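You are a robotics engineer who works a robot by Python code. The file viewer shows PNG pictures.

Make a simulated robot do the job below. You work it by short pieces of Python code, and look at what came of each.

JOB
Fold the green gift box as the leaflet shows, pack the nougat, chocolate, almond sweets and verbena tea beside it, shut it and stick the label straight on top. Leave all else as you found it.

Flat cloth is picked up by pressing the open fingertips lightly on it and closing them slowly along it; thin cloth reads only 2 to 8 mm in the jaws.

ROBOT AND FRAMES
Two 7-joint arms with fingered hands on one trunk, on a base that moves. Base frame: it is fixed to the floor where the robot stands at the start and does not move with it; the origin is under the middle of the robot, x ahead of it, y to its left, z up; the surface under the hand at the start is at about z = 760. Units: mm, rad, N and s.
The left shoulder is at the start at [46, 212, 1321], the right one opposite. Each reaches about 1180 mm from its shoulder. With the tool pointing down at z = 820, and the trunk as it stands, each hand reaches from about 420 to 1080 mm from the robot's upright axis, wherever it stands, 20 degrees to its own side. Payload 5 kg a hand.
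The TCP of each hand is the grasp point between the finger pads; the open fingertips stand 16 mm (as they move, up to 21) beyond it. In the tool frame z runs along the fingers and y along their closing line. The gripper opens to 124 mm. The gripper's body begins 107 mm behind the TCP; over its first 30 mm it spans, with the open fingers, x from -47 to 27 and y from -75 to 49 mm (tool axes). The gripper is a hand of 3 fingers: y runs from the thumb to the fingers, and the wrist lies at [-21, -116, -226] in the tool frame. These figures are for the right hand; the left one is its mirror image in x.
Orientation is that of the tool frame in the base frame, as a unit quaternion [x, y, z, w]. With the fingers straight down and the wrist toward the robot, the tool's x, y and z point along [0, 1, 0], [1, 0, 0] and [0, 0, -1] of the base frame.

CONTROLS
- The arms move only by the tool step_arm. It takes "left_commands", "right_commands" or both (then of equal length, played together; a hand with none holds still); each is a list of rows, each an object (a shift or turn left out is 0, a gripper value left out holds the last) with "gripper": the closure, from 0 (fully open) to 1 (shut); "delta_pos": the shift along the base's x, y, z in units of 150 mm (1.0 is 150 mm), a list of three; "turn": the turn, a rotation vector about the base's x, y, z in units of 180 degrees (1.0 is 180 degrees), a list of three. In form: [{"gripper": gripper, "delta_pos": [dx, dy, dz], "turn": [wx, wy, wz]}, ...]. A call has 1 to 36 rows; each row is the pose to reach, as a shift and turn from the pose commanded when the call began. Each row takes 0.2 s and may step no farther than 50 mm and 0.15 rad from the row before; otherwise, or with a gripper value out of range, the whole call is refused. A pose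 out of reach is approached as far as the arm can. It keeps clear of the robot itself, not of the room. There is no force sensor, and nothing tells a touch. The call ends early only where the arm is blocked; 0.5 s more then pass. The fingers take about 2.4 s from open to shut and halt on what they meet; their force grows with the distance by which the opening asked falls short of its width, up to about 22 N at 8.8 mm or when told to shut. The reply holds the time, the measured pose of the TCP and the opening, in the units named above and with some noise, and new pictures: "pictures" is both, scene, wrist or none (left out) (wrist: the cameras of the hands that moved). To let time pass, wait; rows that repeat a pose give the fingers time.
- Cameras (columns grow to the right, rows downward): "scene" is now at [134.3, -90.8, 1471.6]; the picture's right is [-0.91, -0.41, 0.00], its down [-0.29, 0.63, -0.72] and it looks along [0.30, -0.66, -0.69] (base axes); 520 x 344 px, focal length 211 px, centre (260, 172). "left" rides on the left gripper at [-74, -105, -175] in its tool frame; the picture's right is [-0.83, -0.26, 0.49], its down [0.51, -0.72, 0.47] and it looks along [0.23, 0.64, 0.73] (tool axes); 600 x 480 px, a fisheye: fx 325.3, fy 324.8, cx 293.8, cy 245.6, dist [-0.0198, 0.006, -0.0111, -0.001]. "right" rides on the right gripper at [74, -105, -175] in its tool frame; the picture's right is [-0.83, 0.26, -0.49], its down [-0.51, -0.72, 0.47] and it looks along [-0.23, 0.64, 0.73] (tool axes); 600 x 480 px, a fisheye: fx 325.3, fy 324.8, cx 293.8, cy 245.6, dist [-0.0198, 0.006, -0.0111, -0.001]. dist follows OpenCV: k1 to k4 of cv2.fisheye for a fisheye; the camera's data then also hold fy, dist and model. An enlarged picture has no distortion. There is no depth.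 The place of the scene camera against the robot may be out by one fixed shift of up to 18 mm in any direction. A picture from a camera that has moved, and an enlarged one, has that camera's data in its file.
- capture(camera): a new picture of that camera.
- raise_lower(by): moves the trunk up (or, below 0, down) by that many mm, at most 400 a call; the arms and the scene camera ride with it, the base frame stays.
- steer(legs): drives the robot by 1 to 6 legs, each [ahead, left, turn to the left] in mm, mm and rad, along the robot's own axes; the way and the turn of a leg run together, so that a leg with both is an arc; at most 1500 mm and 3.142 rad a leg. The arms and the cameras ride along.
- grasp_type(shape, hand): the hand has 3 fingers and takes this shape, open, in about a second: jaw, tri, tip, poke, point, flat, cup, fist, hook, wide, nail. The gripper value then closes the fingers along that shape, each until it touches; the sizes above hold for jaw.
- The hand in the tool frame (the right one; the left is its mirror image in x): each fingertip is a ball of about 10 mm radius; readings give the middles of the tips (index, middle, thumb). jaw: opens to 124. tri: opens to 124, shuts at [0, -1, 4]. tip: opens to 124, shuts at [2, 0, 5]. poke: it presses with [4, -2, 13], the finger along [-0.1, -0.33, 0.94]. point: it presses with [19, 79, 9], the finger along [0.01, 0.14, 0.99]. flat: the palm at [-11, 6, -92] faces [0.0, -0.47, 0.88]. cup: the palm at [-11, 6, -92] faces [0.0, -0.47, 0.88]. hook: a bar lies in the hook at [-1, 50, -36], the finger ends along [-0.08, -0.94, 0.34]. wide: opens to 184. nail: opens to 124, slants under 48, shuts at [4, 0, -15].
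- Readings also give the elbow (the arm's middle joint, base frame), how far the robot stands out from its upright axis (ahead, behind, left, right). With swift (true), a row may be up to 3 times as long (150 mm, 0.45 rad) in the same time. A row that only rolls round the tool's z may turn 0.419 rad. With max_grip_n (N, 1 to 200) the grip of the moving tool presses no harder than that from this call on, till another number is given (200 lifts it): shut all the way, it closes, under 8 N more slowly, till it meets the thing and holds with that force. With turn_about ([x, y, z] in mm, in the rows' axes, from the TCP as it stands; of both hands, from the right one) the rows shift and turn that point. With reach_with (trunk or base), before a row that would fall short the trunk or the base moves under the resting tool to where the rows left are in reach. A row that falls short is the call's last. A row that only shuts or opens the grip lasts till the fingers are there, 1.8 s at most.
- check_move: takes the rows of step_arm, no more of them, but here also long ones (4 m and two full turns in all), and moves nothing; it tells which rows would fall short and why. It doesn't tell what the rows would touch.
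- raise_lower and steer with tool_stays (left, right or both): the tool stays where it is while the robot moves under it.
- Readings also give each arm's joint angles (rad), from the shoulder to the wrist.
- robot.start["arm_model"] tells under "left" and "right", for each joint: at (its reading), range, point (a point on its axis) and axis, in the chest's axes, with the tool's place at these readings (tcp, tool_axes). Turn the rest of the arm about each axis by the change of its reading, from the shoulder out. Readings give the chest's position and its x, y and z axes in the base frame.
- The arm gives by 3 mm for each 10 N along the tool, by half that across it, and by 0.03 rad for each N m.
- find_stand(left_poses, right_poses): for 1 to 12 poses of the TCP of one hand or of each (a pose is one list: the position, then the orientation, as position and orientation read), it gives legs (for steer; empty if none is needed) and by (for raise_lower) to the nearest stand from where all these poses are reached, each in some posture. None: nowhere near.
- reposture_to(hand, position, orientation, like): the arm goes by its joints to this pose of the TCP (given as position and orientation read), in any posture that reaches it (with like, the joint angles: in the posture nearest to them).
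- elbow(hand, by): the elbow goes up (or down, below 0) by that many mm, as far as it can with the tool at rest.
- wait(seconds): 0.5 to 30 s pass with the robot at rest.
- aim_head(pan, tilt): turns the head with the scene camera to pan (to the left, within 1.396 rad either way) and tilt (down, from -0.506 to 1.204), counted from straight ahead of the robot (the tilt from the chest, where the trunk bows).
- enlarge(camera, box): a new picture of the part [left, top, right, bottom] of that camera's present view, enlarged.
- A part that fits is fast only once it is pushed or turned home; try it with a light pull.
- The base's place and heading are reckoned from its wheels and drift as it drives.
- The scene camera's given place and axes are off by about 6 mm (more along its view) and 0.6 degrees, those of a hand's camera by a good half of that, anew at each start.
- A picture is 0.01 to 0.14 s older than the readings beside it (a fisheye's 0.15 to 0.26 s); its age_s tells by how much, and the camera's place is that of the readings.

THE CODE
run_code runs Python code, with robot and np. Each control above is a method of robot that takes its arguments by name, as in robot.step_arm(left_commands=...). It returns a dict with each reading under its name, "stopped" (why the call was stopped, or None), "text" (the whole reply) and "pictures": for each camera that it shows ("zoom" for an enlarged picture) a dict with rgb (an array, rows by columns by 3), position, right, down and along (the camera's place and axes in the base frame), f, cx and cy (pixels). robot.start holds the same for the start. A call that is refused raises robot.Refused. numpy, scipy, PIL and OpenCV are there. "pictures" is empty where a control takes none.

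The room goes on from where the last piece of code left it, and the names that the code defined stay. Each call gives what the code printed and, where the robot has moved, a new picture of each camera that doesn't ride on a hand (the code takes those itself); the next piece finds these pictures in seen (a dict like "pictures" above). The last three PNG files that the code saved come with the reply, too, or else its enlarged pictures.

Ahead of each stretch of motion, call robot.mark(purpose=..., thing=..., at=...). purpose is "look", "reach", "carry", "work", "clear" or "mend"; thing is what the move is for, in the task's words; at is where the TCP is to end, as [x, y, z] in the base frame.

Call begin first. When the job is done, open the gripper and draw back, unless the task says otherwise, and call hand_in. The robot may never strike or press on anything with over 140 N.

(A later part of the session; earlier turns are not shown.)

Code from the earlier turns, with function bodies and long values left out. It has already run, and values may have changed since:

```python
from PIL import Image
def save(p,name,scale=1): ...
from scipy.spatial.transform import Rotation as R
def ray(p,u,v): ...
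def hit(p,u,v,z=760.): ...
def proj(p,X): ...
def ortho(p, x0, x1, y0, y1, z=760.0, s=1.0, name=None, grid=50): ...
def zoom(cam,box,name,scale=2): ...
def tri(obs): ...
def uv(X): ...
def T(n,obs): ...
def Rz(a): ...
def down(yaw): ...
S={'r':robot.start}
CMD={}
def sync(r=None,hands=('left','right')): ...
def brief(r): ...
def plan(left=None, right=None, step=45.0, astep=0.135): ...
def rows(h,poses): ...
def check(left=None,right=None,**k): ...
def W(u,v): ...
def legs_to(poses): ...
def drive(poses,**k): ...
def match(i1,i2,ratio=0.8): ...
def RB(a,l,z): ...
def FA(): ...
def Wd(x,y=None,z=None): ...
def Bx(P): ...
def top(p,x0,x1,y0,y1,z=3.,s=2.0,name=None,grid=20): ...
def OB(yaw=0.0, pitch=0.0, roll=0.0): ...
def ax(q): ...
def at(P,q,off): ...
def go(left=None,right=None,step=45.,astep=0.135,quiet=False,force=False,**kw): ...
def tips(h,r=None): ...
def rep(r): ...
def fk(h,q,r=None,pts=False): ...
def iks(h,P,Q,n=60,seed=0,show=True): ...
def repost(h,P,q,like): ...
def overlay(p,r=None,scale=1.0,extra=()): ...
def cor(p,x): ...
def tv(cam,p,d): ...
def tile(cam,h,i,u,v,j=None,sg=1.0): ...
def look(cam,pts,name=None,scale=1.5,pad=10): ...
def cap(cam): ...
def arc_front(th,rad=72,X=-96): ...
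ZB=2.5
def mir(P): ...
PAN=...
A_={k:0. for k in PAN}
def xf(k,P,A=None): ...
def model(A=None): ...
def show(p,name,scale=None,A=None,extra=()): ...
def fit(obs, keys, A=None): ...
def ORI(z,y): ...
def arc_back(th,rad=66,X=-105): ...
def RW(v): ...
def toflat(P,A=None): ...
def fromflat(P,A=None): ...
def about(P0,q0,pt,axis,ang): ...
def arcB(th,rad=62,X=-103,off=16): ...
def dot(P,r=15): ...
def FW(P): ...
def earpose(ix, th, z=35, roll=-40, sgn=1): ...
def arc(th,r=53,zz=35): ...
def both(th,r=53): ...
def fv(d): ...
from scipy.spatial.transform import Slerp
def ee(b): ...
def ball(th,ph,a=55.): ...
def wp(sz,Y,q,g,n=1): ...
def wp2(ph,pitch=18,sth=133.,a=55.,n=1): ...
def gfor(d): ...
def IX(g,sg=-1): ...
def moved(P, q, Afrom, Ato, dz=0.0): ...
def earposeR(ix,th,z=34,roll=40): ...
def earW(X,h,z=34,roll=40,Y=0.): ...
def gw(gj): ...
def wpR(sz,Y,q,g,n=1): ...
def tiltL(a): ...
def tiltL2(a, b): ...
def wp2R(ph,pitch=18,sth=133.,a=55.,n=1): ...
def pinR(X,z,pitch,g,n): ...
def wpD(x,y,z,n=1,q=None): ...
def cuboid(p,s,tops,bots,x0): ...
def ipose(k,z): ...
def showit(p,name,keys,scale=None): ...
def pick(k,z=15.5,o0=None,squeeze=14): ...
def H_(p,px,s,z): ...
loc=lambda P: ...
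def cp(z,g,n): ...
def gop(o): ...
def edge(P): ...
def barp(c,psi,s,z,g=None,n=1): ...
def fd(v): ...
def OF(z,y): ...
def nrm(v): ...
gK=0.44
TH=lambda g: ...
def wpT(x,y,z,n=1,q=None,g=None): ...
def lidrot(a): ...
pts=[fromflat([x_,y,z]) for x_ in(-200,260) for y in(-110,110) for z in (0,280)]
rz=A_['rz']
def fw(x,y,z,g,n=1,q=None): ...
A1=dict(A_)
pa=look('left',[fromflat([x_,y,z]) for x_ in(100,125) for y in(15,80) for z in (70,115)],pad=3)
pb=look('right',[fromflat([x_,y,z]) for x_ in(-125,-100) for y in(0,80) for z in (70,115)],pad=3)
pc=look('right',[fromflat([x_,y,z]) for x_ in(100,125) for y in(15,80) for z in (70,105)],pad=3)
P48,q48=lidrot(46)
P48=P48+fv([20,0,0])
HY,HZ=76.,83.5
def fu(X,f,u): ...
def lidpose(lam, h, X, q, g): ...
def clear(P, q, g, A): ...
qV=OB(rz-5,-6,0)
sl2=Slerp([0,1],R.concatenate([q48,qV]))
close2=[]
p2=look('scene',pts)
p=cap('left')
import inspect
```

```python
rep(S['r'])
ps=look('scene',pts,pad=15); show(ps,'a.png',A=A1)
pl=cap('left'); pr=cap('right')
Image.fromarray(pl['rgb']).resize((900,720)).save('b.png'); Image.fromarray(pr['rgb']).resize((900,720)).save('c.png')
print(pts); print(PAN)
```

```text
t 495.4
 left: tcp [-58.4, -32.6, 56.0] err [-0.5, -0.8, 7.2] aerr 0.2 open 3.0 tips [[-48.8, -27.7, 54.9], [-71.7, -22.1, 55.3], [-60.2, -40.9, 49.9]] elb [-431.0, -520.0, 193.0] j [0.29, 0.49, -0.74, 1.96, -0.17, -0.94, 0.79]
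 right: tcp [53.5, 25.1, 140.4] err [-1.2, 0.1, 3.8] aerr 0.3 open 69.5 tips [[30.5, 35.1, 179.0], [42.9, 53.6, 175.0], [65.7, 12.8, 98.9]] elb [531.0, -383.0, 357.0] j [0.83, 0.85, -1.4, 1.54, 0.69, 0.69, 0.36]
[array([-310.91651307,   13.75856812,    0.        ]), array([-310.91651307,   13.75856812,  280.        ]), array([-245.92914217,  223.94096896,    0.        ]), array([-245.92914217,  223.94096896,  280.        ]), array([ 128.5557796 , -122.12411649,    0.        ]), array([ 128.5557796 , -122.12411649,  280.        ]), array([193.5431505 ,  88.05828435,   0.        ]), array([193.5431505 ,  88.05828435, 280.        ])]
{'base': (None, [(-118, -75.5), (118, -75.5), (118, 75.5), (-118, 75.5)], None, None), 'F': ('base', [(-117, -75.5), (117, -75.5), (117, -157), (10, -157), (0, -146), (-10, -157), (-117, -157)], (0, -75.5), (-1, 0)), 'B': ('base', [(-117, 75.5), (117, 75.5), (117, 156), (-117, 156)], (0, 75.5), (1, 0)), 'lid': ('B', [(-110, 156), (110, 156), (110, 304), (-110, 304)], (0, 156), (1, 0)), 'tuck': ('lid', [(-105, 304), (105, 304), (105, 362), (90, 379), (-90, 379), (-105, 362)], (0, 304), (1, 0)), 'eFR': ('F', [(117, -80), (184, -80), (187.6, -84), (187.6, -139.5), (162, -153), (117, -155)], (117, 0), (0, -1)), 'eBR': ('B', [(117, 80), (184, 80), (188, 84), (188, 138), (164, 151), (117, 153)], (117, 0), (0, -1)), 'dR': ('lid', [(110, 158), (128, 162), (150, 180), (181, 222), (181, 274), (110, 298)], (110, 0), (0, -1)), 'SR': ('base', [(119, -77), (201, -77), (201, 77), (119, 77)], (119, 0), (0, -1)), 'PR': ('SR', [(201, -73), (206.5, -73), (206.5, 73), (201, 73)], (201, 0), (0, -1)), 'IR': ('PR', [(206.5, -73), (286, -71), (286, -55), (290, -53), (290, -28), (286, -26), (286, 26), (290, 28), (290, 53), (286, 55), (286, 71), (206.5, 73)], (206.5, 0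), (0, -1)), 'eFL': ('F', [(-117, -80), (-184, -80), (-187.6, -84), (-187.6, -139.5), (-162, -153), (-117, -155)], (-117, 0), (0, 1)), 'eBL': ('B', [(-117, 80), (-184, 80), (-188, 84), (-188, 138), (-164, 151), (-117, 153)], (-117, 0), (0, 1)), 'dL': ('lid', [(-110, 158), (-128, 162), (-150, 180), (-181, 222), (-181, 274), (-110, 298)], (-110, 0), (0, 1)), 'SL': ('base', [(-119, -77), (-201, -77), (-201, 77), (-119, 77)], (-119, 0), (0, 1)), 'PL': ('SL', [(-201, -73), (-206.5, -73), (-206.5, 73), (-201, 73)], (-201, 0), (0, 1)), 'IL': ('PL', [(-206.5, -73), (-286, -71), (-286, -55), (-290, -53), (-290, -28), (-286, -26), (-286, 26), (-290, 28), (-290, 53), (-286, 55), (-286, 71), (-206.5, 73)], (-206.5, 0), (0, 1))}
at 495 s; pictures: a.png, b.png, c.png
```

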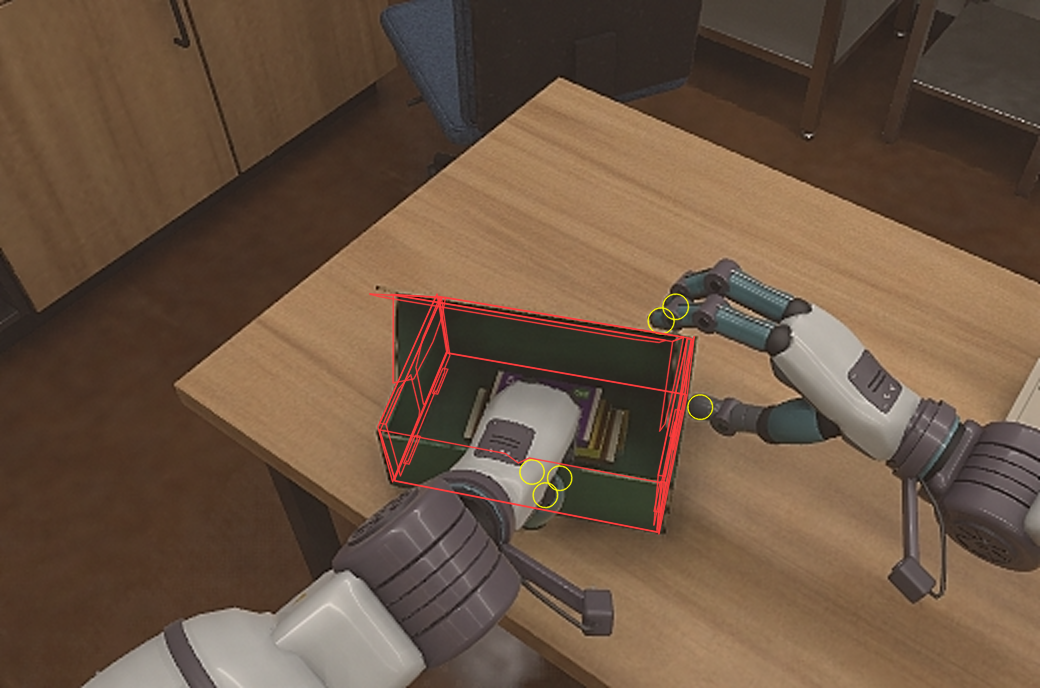

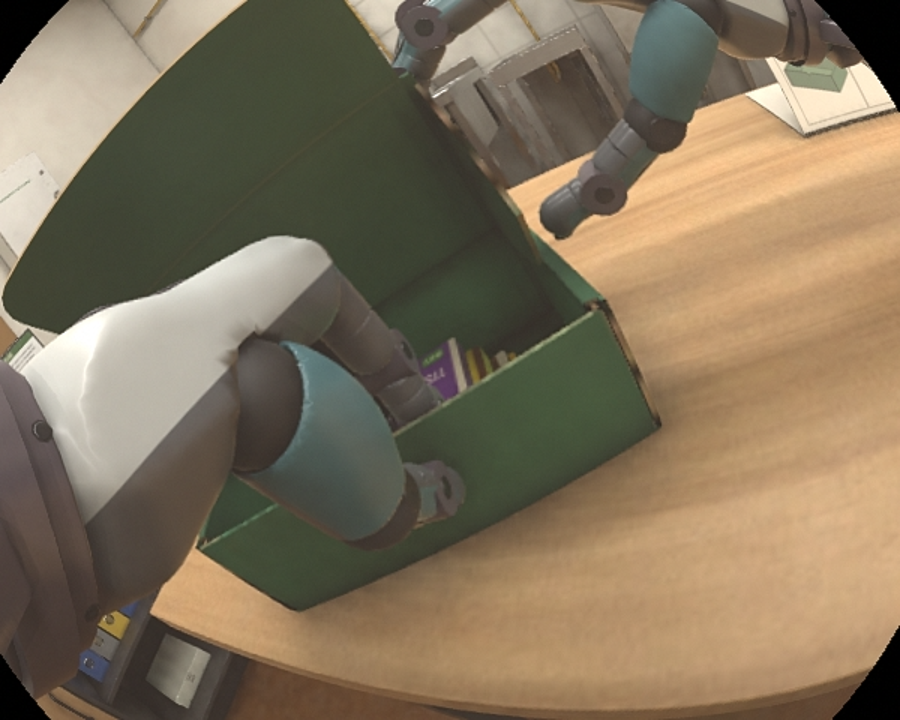

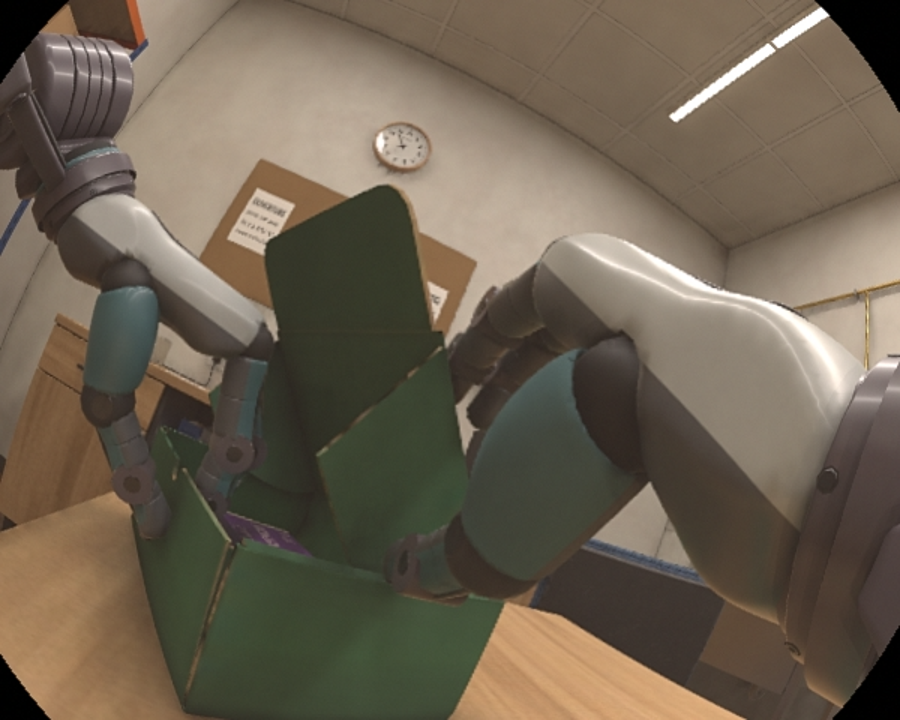

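```python
def onX(p,px,s,X):
    d=ray(p,(px[0]+.5)/s-.5,(px[1]+.5)/s-.5); o=toflat(Bx(p['position'])); e=toflat(Bx(np.array(p['position'])+d))-o
    return o+e*(X-o[0])/e[0]
qL=R.from_quat(S['r']['left_orientation']); PL_=np.array(S['r']['left_position'])
for nm,px in dict(knuckle=(258,340),pip=(235,455),tip=(213,500),thumbbase=(125,280),thumbj=(105,405)).items():
    P=onX(pr,px,1.5,30); print(nm,P.round(),qL.inv().apply(FW(P)-PL_).round())
for nm,px,X in [('crease R',(440,330),110),('crease L',(280,330),-110),('tuck tip R',(395,185),95),('FR top',(232,543),120),('FR bot',(187,712),120),('BR top',(505,600),122)]:
    print(nm,onX(pr,px,1.5,X).round(1))
print(toflat(tips('left')).round(1),toflat(tips('right')).round(1))
print(toflat(Bx(CMD['left'][0])),toflat(Bx(CMD['right'][0])))
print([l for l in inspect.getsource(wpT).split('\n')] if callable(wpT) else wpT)
```

```text
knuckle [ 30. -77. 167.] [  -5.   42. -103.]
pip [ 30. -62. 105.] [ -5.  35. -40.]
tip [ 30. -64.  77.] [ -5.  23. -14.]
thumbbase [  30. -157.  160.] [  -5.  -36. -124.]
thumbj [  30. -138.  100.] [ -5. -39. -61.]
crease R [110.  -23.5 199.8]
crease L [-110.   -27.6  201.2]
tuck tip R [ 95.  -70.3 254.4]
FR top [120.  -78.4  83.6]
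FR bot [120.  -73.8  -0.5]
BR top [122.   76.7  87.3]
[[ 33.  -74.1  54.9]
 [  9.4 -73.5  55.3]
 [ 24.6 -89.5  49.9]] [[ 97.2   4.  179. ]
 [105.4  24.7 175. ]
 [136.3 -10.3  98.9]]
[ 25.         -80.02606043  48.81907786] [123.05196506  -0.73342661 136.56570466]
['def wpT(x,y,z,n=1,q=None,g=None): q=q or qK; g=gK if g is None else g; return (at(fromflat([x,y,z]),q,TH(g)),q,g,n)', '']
at 495 s; pictures: none, as the robot has not moved
```

```python
qBS=OB(rz-87,0,0)
outL=[fw(25,-80,49,0.8,4),fw(25,-89,99,0.8,2),fw(5,-138,108,0.8,2,OB(rz-3,25,0)),fw(-170,-150,125,0.6,1,OB(rz-30,15,0))]
roundL=[fw(-225,-20,135,0.4,1,OB(rz-65,5,0)),fw(-185,85,135,0.33,1,OB(rz-82,0,0)),fw(-90,112,132,0.33,1,qBS),fw(-25,104,120,0.33,1,qBS)]
check(left=outL+roundL+[fw(-25,94,72,0.33,1,qBS)]); check(right=close2)
robot.mark(purpose='clear',thing='gift box front wall',at=outL[-1][0].tolist())
r=go(left=outL)
ps=look('scene',pts,pad=15); show(ps,'a.png',A=A1)
pl=cap('left'); pr=cap('right'); show(pl,'b.png',A=A1); show(pr,'c.png',A=A1)
```

```text
every row is in reach
left fingertips at the last pose, as now bent (base frame): [[467.0, -1043.0, 834.0], [444.0, -1044.0, 835.0], [460.0, -1061.0, 836.0]]
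every row is in reach
right fingertips at the last pose, as now bent (base frame): [[608.0, -962.0, 870.0], [610.0, -939.0, 870.0], [698.0, -958.0, 880.0]]
t 499.6
 left: tcp [-265.0, -60.6, 130.8] err [-1.2, -1.0, 2.9] aerr 0.3 open 71.1 tips [[-227.8, -32.6, 137.8], [-246.3, -15.7, 137.1], [-294.9, -94.4, 114.5]] elb [-666.0, -493.0, 462.0] j [0.71, 1.21, -1.1, 2.0, 1.0, -0.38, 0.09]
 right: tcp [53.1, 24.4, 139.0] err [-1.6, -0.5, 2.4] aerr 0.3 open 69.7 tips [[29.4, 33.0, 177.0], [42.6, 52.9, 173.7], [65.2, 12.2, 97.5]] elb [531.0, -383.0, 357.0] j [0.83, 0.85, -1.4, 1.53, 0.69, 0.69, 0.37]
at 500 s; pictures: scene, a.png, b.png, c.png
```

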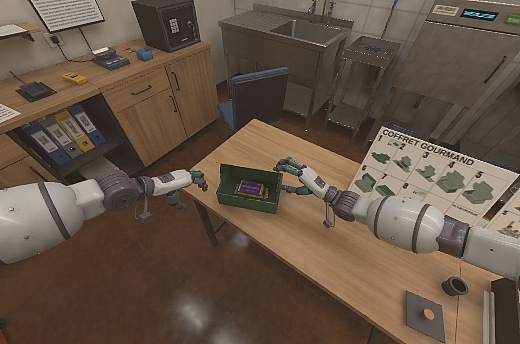

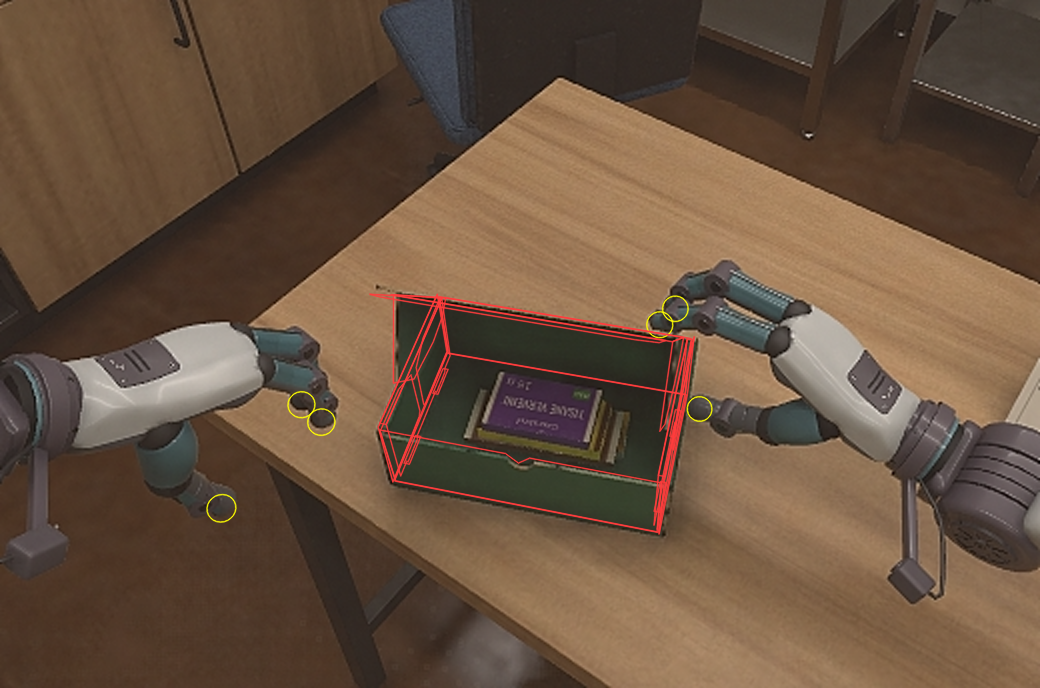

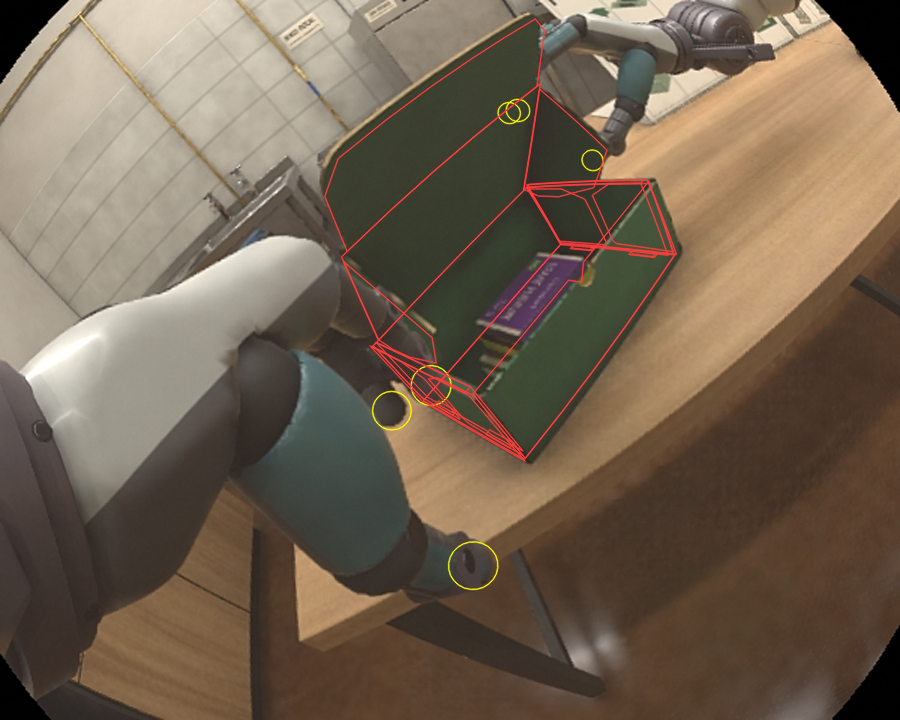

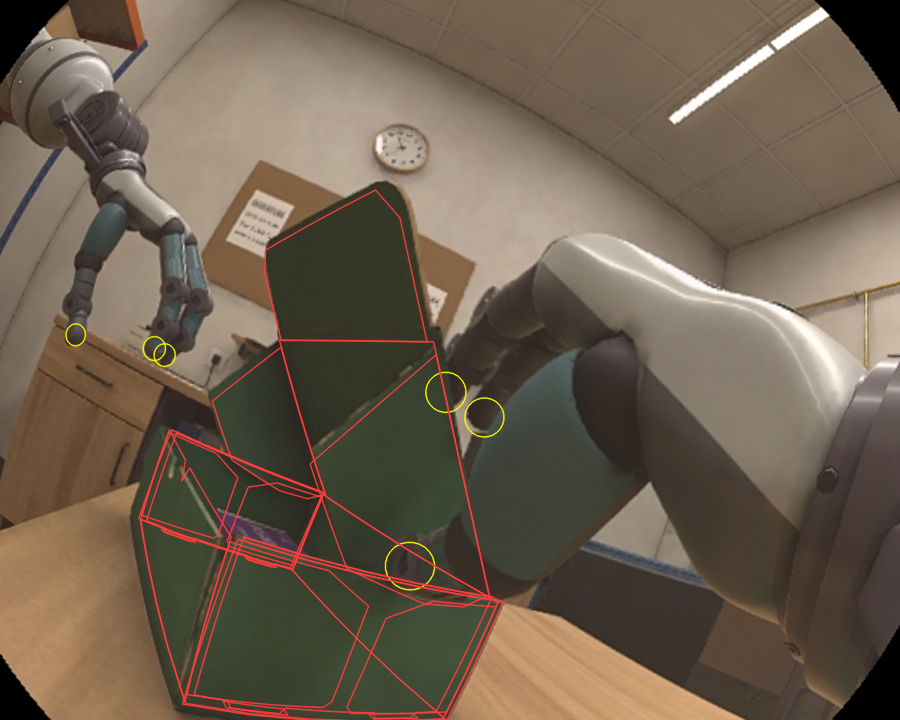

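```python
reg=[fromflat([x,y,z]) for x in(-125,125) for y in(-85,85) for z in (0,90)]
zs=look('scene',reg,'a.png',2,pad=6); zl=look('left',reg,'b.png',1.5,pad=6); zr=look('right',reg,'c.png',1.5,pad=6)
for p in (zs,zl,zr): print(p['rgb'].shape)
```

```text
(344, 520, 3)
(600, 600, 3)
(600, 600, 3)
at 500 s; pictures: a.png, b.png, c.png
```

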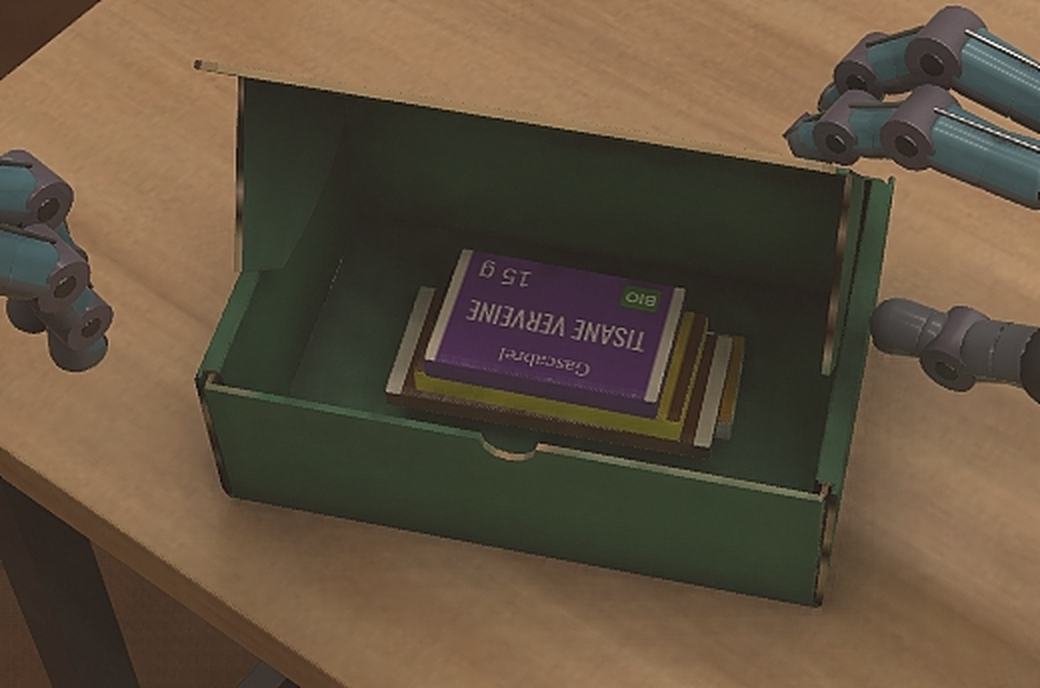

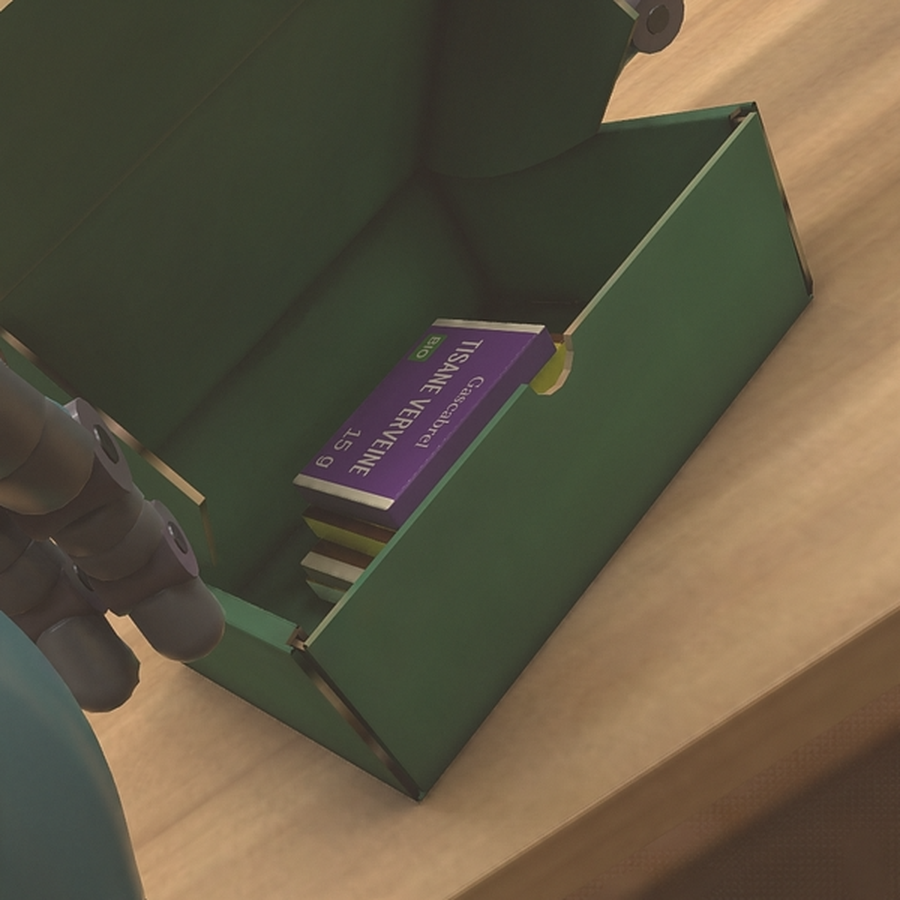

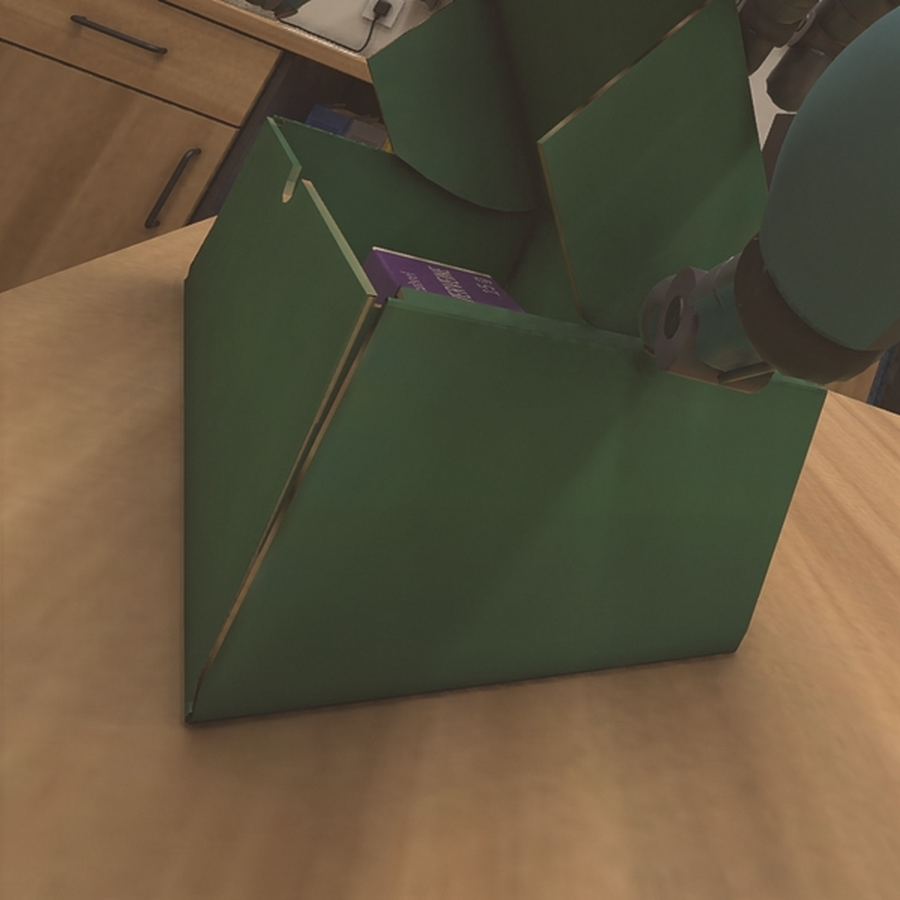

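```python
obs=[(zs,2,(211,385),'F',(-117,-157)),(zs,2,(820,497),'F',(117,-157)),(zs,2,(231,497),'base',(-119,-77,-1)),(zs,2,(818,605),'base',(119,-77,-1)),
(zl,1.5,(304,648),'F',(-117,-157)),(zl,1.5,(752,114),'F',(117,-157)),(zl,1.5,(420,798),'base',(-119,-77,-1)),(zl,1.5,(811,296),'base',(119,-77,-1)),
(zr,1.5,(373,296),'F',(117,-157)),(zr,1.5,(270,120),'F',(-117,-157)),(zr,1.5,(188,721),'base',(119,-77,-1)),(zr,1.5,(185,285),'base',(-119,-77,-1)),(zr,1.5,(737,652),'base',(119,77,-1)),(zr,1.5,(827,390),'SR',(201,77,-1))]
for sub,nm in ((obs,'all'),(obs[:4],'scene'),(obs[4:8],'left'),(obs[8:],'right')):
    A2=dict(A1); print(nm,end=' '); fit(sub,['x','y','rz','F'],A2)
A2=dict(A1); fit(obs,['x','y','rz','F','z'],A2)
print(toflat([A2['x'],A2['y'],0]), ZB)
```

```text
all {'x': -63.9, 'y': 47.0, 'rz': -11.7, 'F': 86.6} res [3.4 1.1 1.5 2.2 3.6 3.1 2.4 1.8 0.8 2.4 0.9 1.9 1.1 0.8]
scene {'x': -62.9, 'y': 48.4, 'rz': -11.7, 'F': 86.9} res [1.8 0.8 1.8 0.8]
left {'x': -66.8, 'y': 45.1, 'rz': -11.8, 'F': 86.4} res [0.9 1.6 0.5 1.8]
right {'x': -62.2, 'y': 45.5, 'rz': -11.4, 'F': 86.6} res [0.2 2.  0.5 0.6 0.2 0.2]
{'x': -64.0, 'y': 47.6, 'rz': -11.6, 'F': 86.6, 'z': -1.3} res [3.4 1.3 1.9 2.4 2.8 2.  1.7 2.2 0.7 1.7 0.2 1.8 0.9 1. ]
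[ 2.20339013 -3.75077329  0.        ] 2.5
at 500 s; pictures: none, as the robot has not moved
```

```python
old=[]
for P,q,g,n in close2:
    c=toflat(Bx(P+q.apply(IX(g,1)))); m=toflat(Bx(P+q.apply([-16,71-60*g,4.5]))); t=toflat(Bx(P+q.apply(TH(g))))
    f,u=HY-c[1],c[2]-HZ; d=np.hypot(f,u); lam=np.degrees(np.arctan2(f,u)+np.arcsin(11.5/d)); h=np.sqrt(d*d-11.5**2)
    old.append((lam,h,c[0],q,g)); ax=lambda v: (toflat(Bx(P+q.apply(v)))-toflat(Bx(P))).round(2)
    print(round(lam,1),round(h,1),c.round(),m.round(),t.round(),'z',ax([0,0,1]),'y',ax([0,1,0]),g)
Aold=dict(A_)
A_.update(x=-63.9,y=47.0,rz=-11.7,F=86.6,B=90,lid=41.5,dR=90); rz=A_['rz']; HY,HZ=75.5,83.0
print(toflat(tips('right')).round(1))
```

```text
49.0 118.0 [ 99.  -6. 170.] [109.  17. 166.] [144. -33.  89.] z [-0.78  0.31 -0.54] y [-0.42  0.37  0.83] 0.38
55.0 118.0 [ 99. -14. 161.] [113.   6. 155.] [151. -66.  84.] z [-0.66  0.33 -0.67] y [-0.44  0.56  0.71] 0.3
61.0 118.0 [ 98. -22. 151.] [116.  -6. 145.] [ 152. -104.   85.] z [-0.51  0.31 -0.8 ] y [-0.4   0.74  0.54] 0.2
66.4 118.1 [ 96. -28. 141.] [118. -17. 135.] [ 143. -140.   96.] z [-0.34  0.23 -0.91] y [-0.3   0.89  0.34] 0.1
71.7 118.3 [ 92. -33. 132.] [116. -27. 127.] [ 125. -169.  109.] z [-0.19  0.12 -0.97] y [-0.17  0.97  0.15] 0.0
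78.0 116.2 [ 80. -35. 119.] [105. -34. 117.] [  93. -177.  119.] z [-0.08 -0.01 -1.  ] y [-0.02  1.   -0.  ] 0.0
84.6 112.1 [ 60. -35. 105.] [ 85. -36. 105.] [  57. -176.  121.] z [-0.01 -0.1  -0.99] y [ 0.09  0.99 -0.1 ] 0.0
[[ 94.2   5.2 177. ]
 [103.1  27.4 173.7]
 [133.5  -7.9  97.5]]
at 500 s; pictures: none, as the robot has not moved
```

```python
def tuckpose(lam,tau,a,X,q,g,n=1,off=11.5):
    l,t=np.radians([lam,lam+tau]); f=148*np.sin(l)+a*np.sin(t)-off*np.cos(t); u=148*np.cos(l)+a*np.cos(t)+off*np.sin(t)
    return (at(fromflat(fu(X,f,u)),q,TH(g)),q,g,n)
from scipy.optimize import brentq
FF,FU=154.8,0.5
def lam_on(tau):
    def h(lam):
        l,t=np.radians([lam,lam+tau]); return (FF-148*np.sin(l))*(-np.cos(t))+(FU-148*np.cos(l))*np.sin(t)+1
    return brentq(h,55,95)
for tau in (10,20,30,40,50,60,68,75,80,85,90,95,98): 
    l=lam_on(tau); print(tau,round(l,1),round(np.hypot(FF-148*np.sin(np.radians(l)),FU-148*np.cos(np.radians(l))),1),end=' | ')
print()
gT=0.28
spec=[(49,116,97,old[0][3],0.38),(55,114,97,old[1][3],0.3),(61,112,96,old[2][3],0.2),(66.5,110,95,old[3][3],0.1),(72,108,91,old[4][3],0.03),(78,105,80,OB(rz-2,-3,0)*R.from_rotvec([0,0.07,0]),0.03),(83,103,66,OB(rz-5,-4,0),0.15),(86.5,102,58,OB(rz-5,-1,0),gT)]
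close3=[lidpose(*s)+(2,) for s in spec]
prev=(CMD['right'][0],CMD['right'][1],0.44,41.5)
for s,c in zip(spec,close3):
    for t in (0.5,1):
        P=prev[0]*(1-t)+c[0]*t; q=R.from_rotvec((c[1]*prev[1].inv()).as_rotvec()*t)*prev[1]; g=prev[2]*(1-t)+c[2]*t; A=dict(A_,lid=prev[3]*(1-t)+s[0]*t)
        print(round(A['lid'],1),clear(P,q,g,A),toflat(Bx(P+q.apply(TH(g)))).round(),toflat(Bx(P+q.apply(IX(g,1)))).round())
    prev=(c[0],c[1],c[2],s[0])
qBS=OB(rz-87,0,-6); print('tool z in flat',(toflat(Bx(qBS.apply([0,0,100])))-toflat(Bx(np.zeros(3)))).round(1))
print(qL.inv().apply(np.zeros(3)),S['r']['left_fingertips'])
```

```text
10 89.0 7.1 | 20 88.5 7.6 | 30 88.0 8.4 | 40 87.3 9.6 | 50 86.4 11.4 | 60 85.1 14.3 | 68 83.5 18.1 | 75 81.3 23.5 | 80 79.1 29.2 | 85 75.9 37.3 | 90 71.5 48.5 | 95 65.9 63.1 | 98 61.9 73.3 | 
45.2 ((np.float64(11.2), 'SR', 0), 79) [139. -20.  90.] [ 97.   0. 171.]
49.0 ((np.float64(13.5), 'SR', 0), 76) [142. -32.  87.] [ 97.  -5. 168.]
52.0 ((np.float64(16.8), 'SR', 0), 73) [146. -48.  84.] [ 97.  -8. 163.]
55 ((np.float64(19.9), 'SR', 0), 70) [149. -64.  81.] [ 97. -11. 158.]
58.0 ((np.float64(20.9), 'SR', 0), 70) [150. -82.  81.] [ 96. -14. 153.]
61 ((np.float64(27.9), 'F', 0), 71) [ 149. -100.   82.] [ 96. -17. 147.]
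63.8 ((np.float64(36.7), 'F', 0), 76) [ 146. -117.   87.] [ 95. -18. 143.]
66.5 ((np.float64(38.6), 'tuck', 4), 82) [ 141. -133.   93.] [ 95. -20. 139.]
69.2 ((np.float64(23.5), 'tuck', 4), 89) [ 132. -145.  100.] [ 93. -21. 134.]
72.0 ((np.float64(11.5), 'tuck', 3), 97) [ 122. -156.  108.] [ 91. -23. 130.]
75.0 ((np.float64(0.3), 'tuck', 2), 106) [ 103. -160.  117.] [ 85. -23. 124.]
78 ((np.float64(6.6), 'tuck', 1), 114) [  84. -163.  125.] [ 80. -24. 118.]
80.5 ((np.float64(2.4), 'tuck', 0), 110) [  74. -156.  121.] [ 73. -25. 113.]
83 ((np.float64(-1.9), 'tuck', 0), 106) [  64. -149.  117.] [ 66. -25. 108.]
84.8 ((np.float64(-2.8), 'tuck', 0), 99) [  61. -142.  110.] [ 62. -25. 105.]
86.5 ((np.float64(-1.1), 'tuck', 0), 93) [  58. -134.  104.] [ 58. -26. 101.]
tool z in flat [  0.5 -10.4 -99.5]
[0. 0. 0.] [[-8.8, 46.0, 4.9], [16.3, 45.9, 5.6], [-0.6, -47.8, 4.3]]
at 500 s; pictures: none, as the robot has not moved
```

```python
spec=[(49,116,97,old[0][3],0.38),(55,115,97,old[1][3],0.3),(61,114,96,old[2][3],0.2),(66.5,112,95,old[3][3],0.1),(72,110,92,old[4][3],0.0),(78,107,84,OB(rz+3,-5,0)*R.from_rotvec([0,0.07,0]),0.0),(83,104,68,OB(rz-4,-7,0),0.14),(86.5,102,58,OB(rz-5,-3,0),gT)]
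close3=[lidpose(*s)+(2,) for s in spec]
prev=(CMD['right'][0],CMD['right'][1],0.44,41.5); worst=[]
for s,c in zip(spec,close3):
    for t in (0.33,0.67,1):
        P=prev[0]*(1-t)+c[0]*t; q=R.from_rotvec((c[1]*prev[1].inv()).as_rotvec()*t)*prev[1]; g=prev[2]*(1-t)+c[2]*t; A=dict(A_,lid=prev[3]*(1-t)+s[0]*t)
        worst.append((round(A['lid']),float(clear(P,q,g,A)[0][0])))
    prev=(c[0],c[1],c[2],s[0])
print(worst)
assert min(w for l,w in worst if l<84)>1.5
roundL=[fw(-205,-90,132,0.5,1,OB(rz-48,10,0)),fw(-225,-20,135,0.4,1,OB(rz-65,5,0)),fw(-205,55,135,0.33,1,OB(rz-78,0,-2)),fw(-150,100,135,0.33,1,OB(rz-85,0,-4)),fw(-75,112,130,0.33,1,qBS),fw(-10,108,112,0.33,1,qBS),fw(0,101,74,0.33,1,qBS),fw(0,93.5,69,0.33,1,qBS)]
robot.mark(purpose='work',thing='gift box lid',at=close3[-1][0].tolist())
r=go(left=roundL,right=close3)
print(toflat(tips('left')).round(1),toflat(tips('right')).round(1))
A_['lid']=86.5
ps=look('scene',pts,pad=5); show(ps,'a.png')
pl=cap('left'); pr=cap('right'); show(pl,'b.png'); show(pr,'c.png')
```

```text
[(44, 10.1), (47, 11.6), (49, 13.5), (51, 15.8), (53, 18.0), (55, 19.8), (57, 20.4), (59, 23.1), (61, 28.8), (63, 34.5), (65, 42.2), (66, 38.6), (68, 28.9), (70, 21.4), (72, 14.8), (74, 8.8), (76, 8.4), (78, 12.5), (80, 8.9), (81, 4.7), (83, 4.3), (84, 3.0), (85, 2.2), (86, 2.4)]
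t 504.4
 left: tcp [-44.9, 139.4, 77.0] err [0.0, 0.5, 5.0] aerr 0.9 open 124.1 tips [[21.0, 119.5, 71.6], [27.6, 143.7, 70.2], [-118.9, 160.3, 77.0]] elb [-323.0, -193.0, 412.0] j [1.23, 0.27, -1.31, 0.78, 1.83, -1.27, -1.39]
 right: tcp [-19.6, -45.2, 110.1] err [-0.5, -2.2, 2.0] aerr 0.7 open 111.3 tips [[-10.4, 15.0, 100.3], [14.5, 10.3, 101.9], [-32.9, -116.2, 112.8]] elb [262.0, -440.0, 175.0] j [0.44, 0.19, -0.69, 1.94, -0.16, -1.72, 0.94]
[[ 68.4  88.2  71.6]
 [ 70.  113.2  70.2]
 [-76.8  99.8  77. ]] [[  58.8  -20.5  100.3]
 [  84.2  -20.1  101.9]
 [  63.5 -153.5  112.8]]
at 504 s; pictures: scene, a.png, b.png, c.png
```

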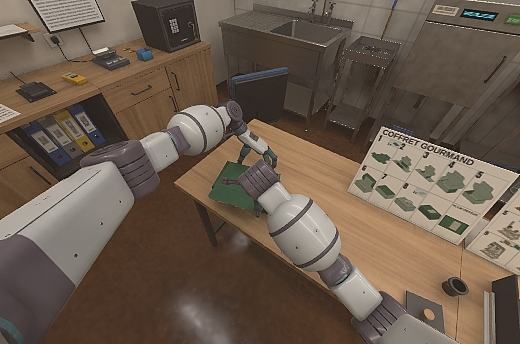

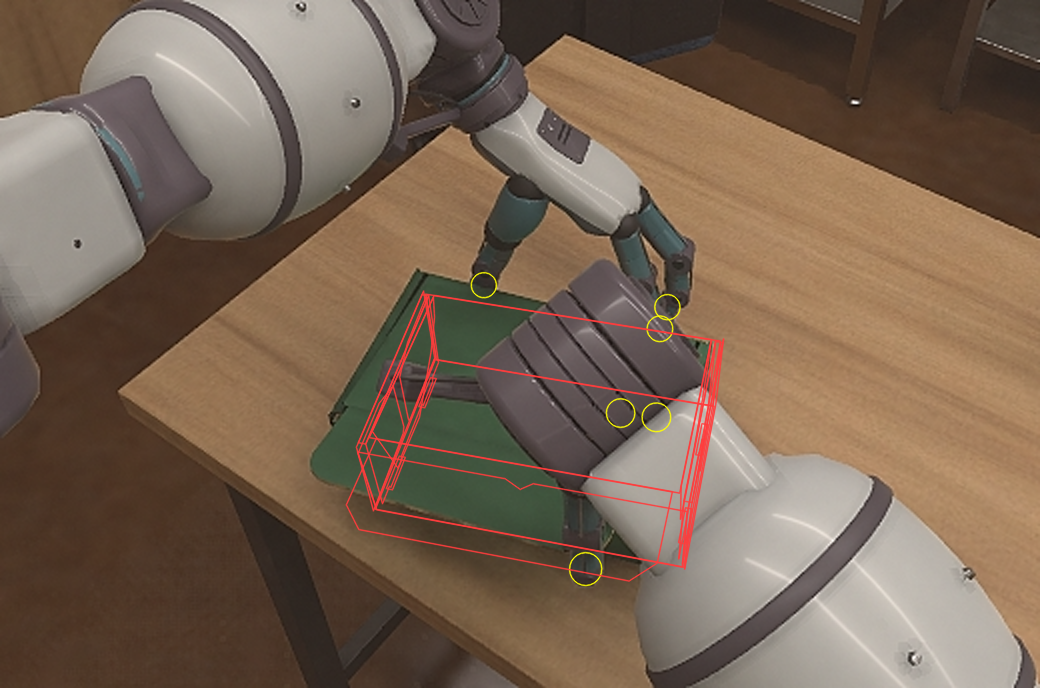

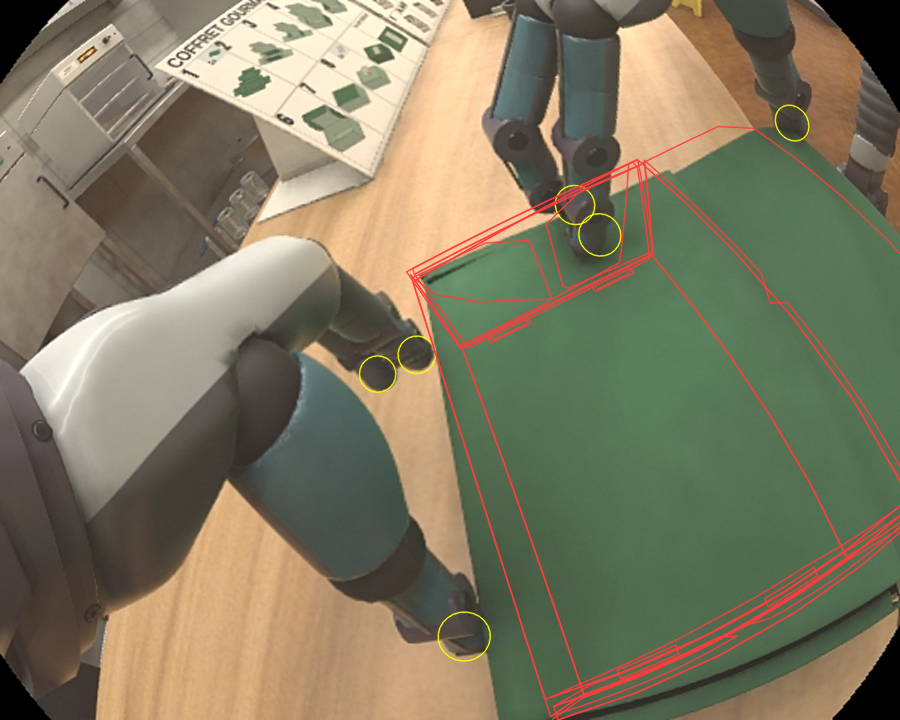

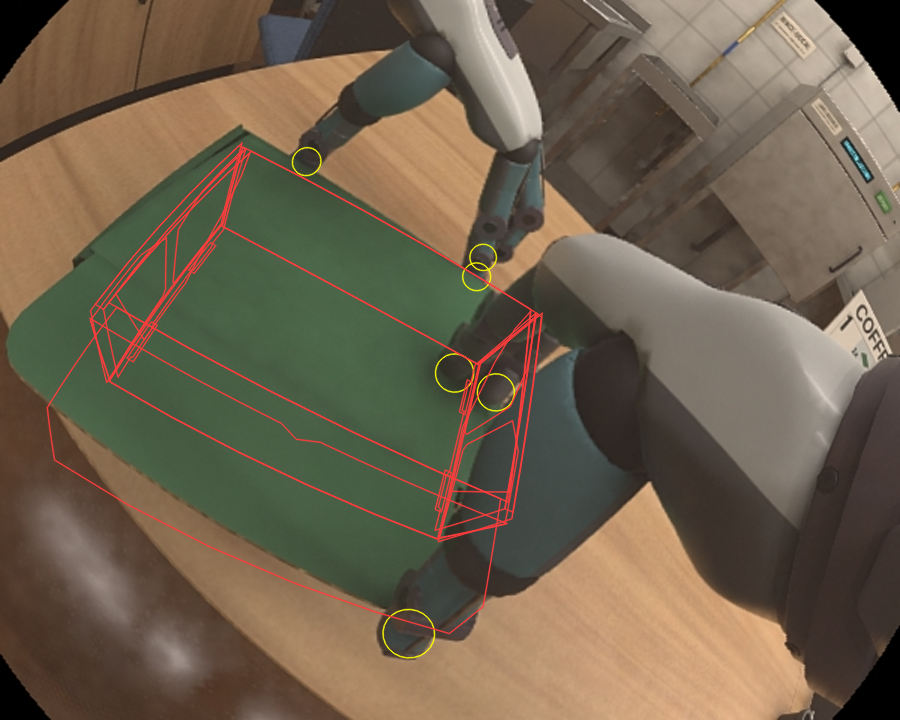

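```python
print(S['r']['left_fingertips'],S['r']['right_fingertips'])
reg=[fromflat([x,y,z]) for x in(-145,125) for y in(-155,105) for z in (70,100)]
zs=look('scene',reg,'a.png',2,pad=4); zl=look('left',reg,'b.png',1.5,pad=6); zr=look('right',reg,'c.png',1.5,pad=6)
```

```text
[[-8.3, 68.3, 5.7], [16.6, 70.9, 4.6], [8.6, -76.4, -0.2]] [[8.0, 60.8, 6.8], [-17.3, 63.1, 5.3], [-6.9, -71.9, 0.8]]
at 504 s; pictures: a.png, b.png, c.png
```

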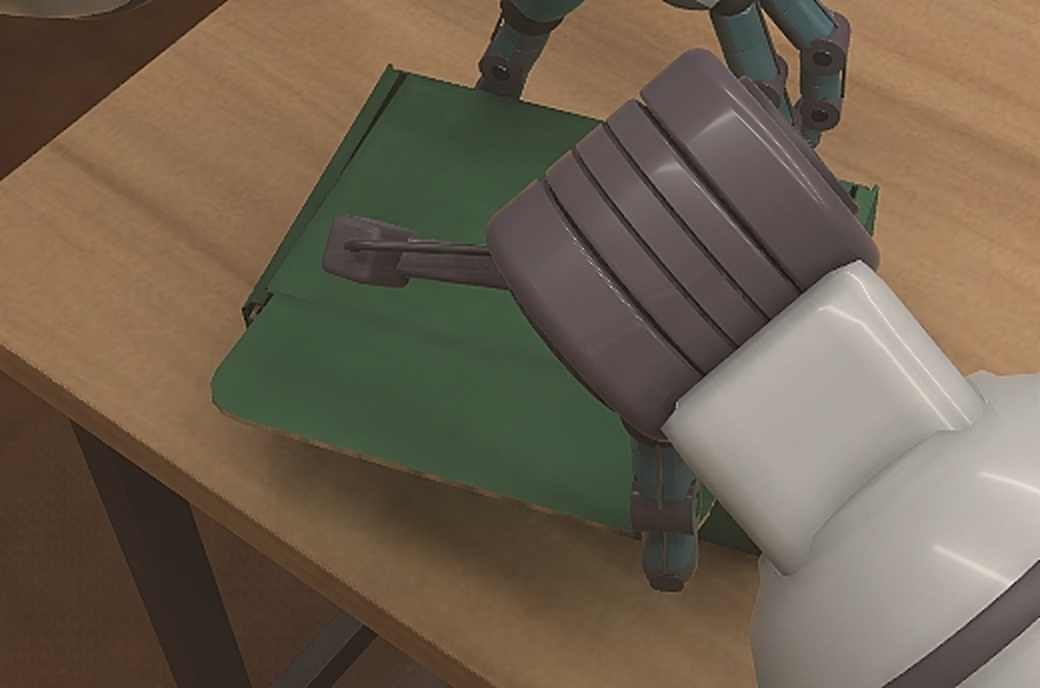

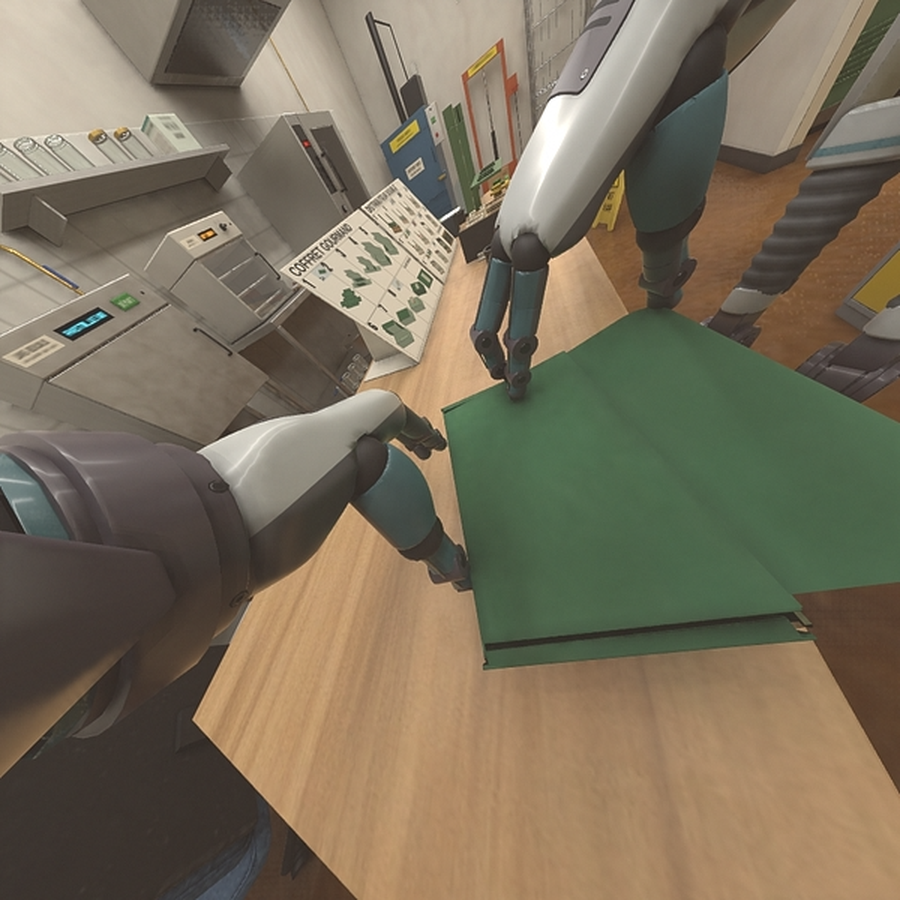

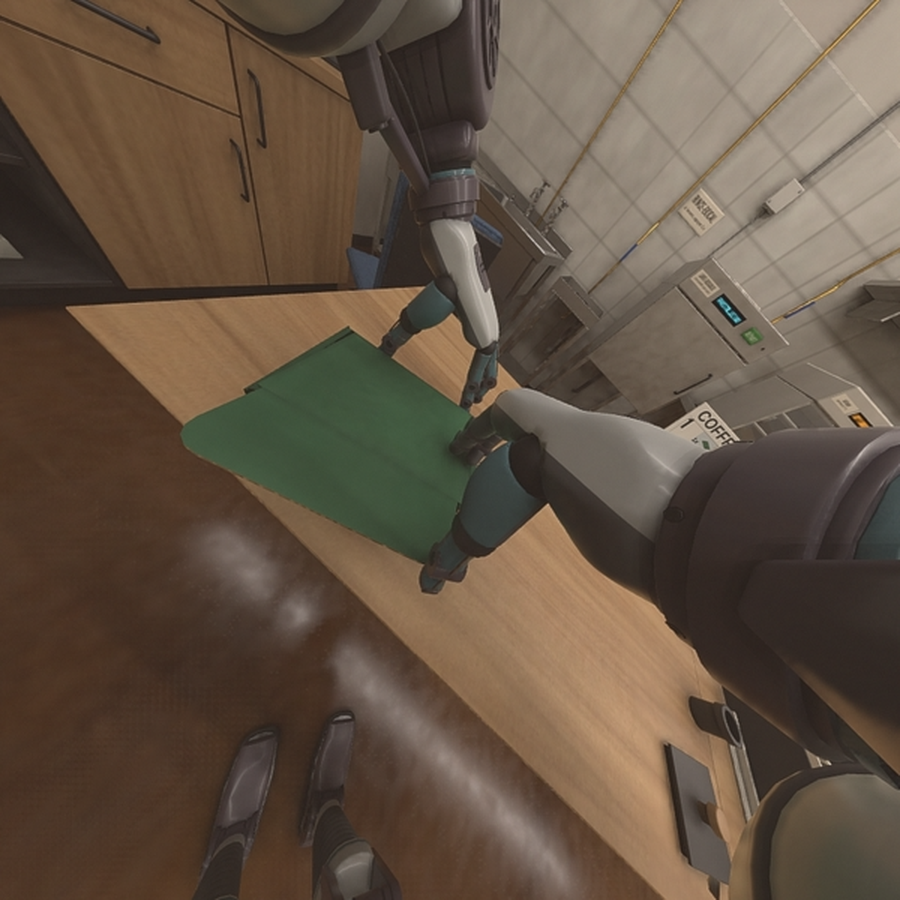

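```python
obs=[(zs,2,(389,66),'SL',(-201,77,-1)),(zs,2,(244,312),'SL',(-201,-77,-1)),(zs,2,(879,187),'SR',(201,77,-1)),(zs,2,(268,293),'lid',(-110,304,-1)),(zs,2,(407,74),'lid',(-110,156,-1)),
(zl,1.5,(484,668),'SL',(-201,77,-1)),(zl,1.5,(815,638),'SL',(-201,-77,-1)),(zl,1.5,(801,609),'lid',(-110,304,-1)),(zl,1.5,(483,644),'lid',(-110,156,-1)),(zl,1.5,(443,410),'SR',(201,77,-1)),(zl,1.5,(566,351),'lid',(110,304,-1)),
(zr,1.5,(348,327),'SL',(-201,77,-1)),(zr,1.5,(244,389),'SL',(-201,-77,-1))]
A2=dict(A_); fit(obs,['x','y','rz','lid'],A2)
A3=dict(A_); fit(obs,['x','y','rz','lid','z','rx','ry'],A3)
def edgepts(p,s,pxs,A):
    for px in pxs:
        d=ray(p,(px[0]+.5)/s-.5,(px[1]+.5)/s-.5); o=toflat(Bx(p['position']),A); e=toflat(Bx(np.array(p['position'])+d),A)-o
        print('  ',[ (o+e*(z-o[2])/e[2]).round(1).tolist() for z in (95,105)])
print('scene'); edgepts(zs,2,[(300,440),(600,521)],A2); print('left'); edgepts(zl,1.5,[(700,321),(890,424)],A2); print('right'); edgepts(zr,1.5,[(240,478),(400,552)],A2)
print(toflat(tips('left'),A2).round(1),toflat(tips('right'),A2).round(1))
t=toflat(tips('right'))[2]
z1=look('left',[fromflat(t+d) for d in ([-25,-25,-25],[25,25,25])],'b.png',1.5,pad=20)
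z2=look('right',[fromflat(t+d) for d in ([-25,-25,-25],[25,25,25])],'c.png',1.5,pad=20)
```

```text
{'x': -79.7, 'y': 56.3, 'rz': -18.1, 'lid': 85.5} res [2.5 0.7 2.2 0.8 2.3 1.7 3.  2.3 2.4 2.9 1.6 3.7 1.6]
{'x': -79.8, 'y': 57.1, 'rz': -18.1, 'lid': 84.9, 'z': -0.9, 'rx': 0.6, 'ry': 0.2} res [2.3 1.3 2.6 0.6 2.2 1.7 2.5 2.4 2.4 2.4 1.7 3.8 1.7]
scene
   [[-64.1, -134.0, 95.0], [-59.7, -139.5, 105.0]]
   [[63.7, -130.8, 95.0], [66.2, -136.3, 105.0]]
left
   [[75.1, -166.1, 95.0], [65.1, -154.9, 105.0]]
   [[-44.1, -161.1, 95.0], [-46.8, -150.2, 105.0]]
right
   [[-62.4, -144.0, 95.0], [-58.3, -145.5, 105.0]]
   [[68.2, -140.7, 95.0], [65.6, -142.4, 105.0]]
[[ 76.1  91.4  71.6]
 [ 74.9 116.4  70.2]
 [-69.5  86.7  77. ]] [[  78.7  -17.7  100.3]
 [ 103.9  -14.4  101.9]
 [  98.1 -149.4  112.8]]
at 504 s; pictures: b.png, c.png
```

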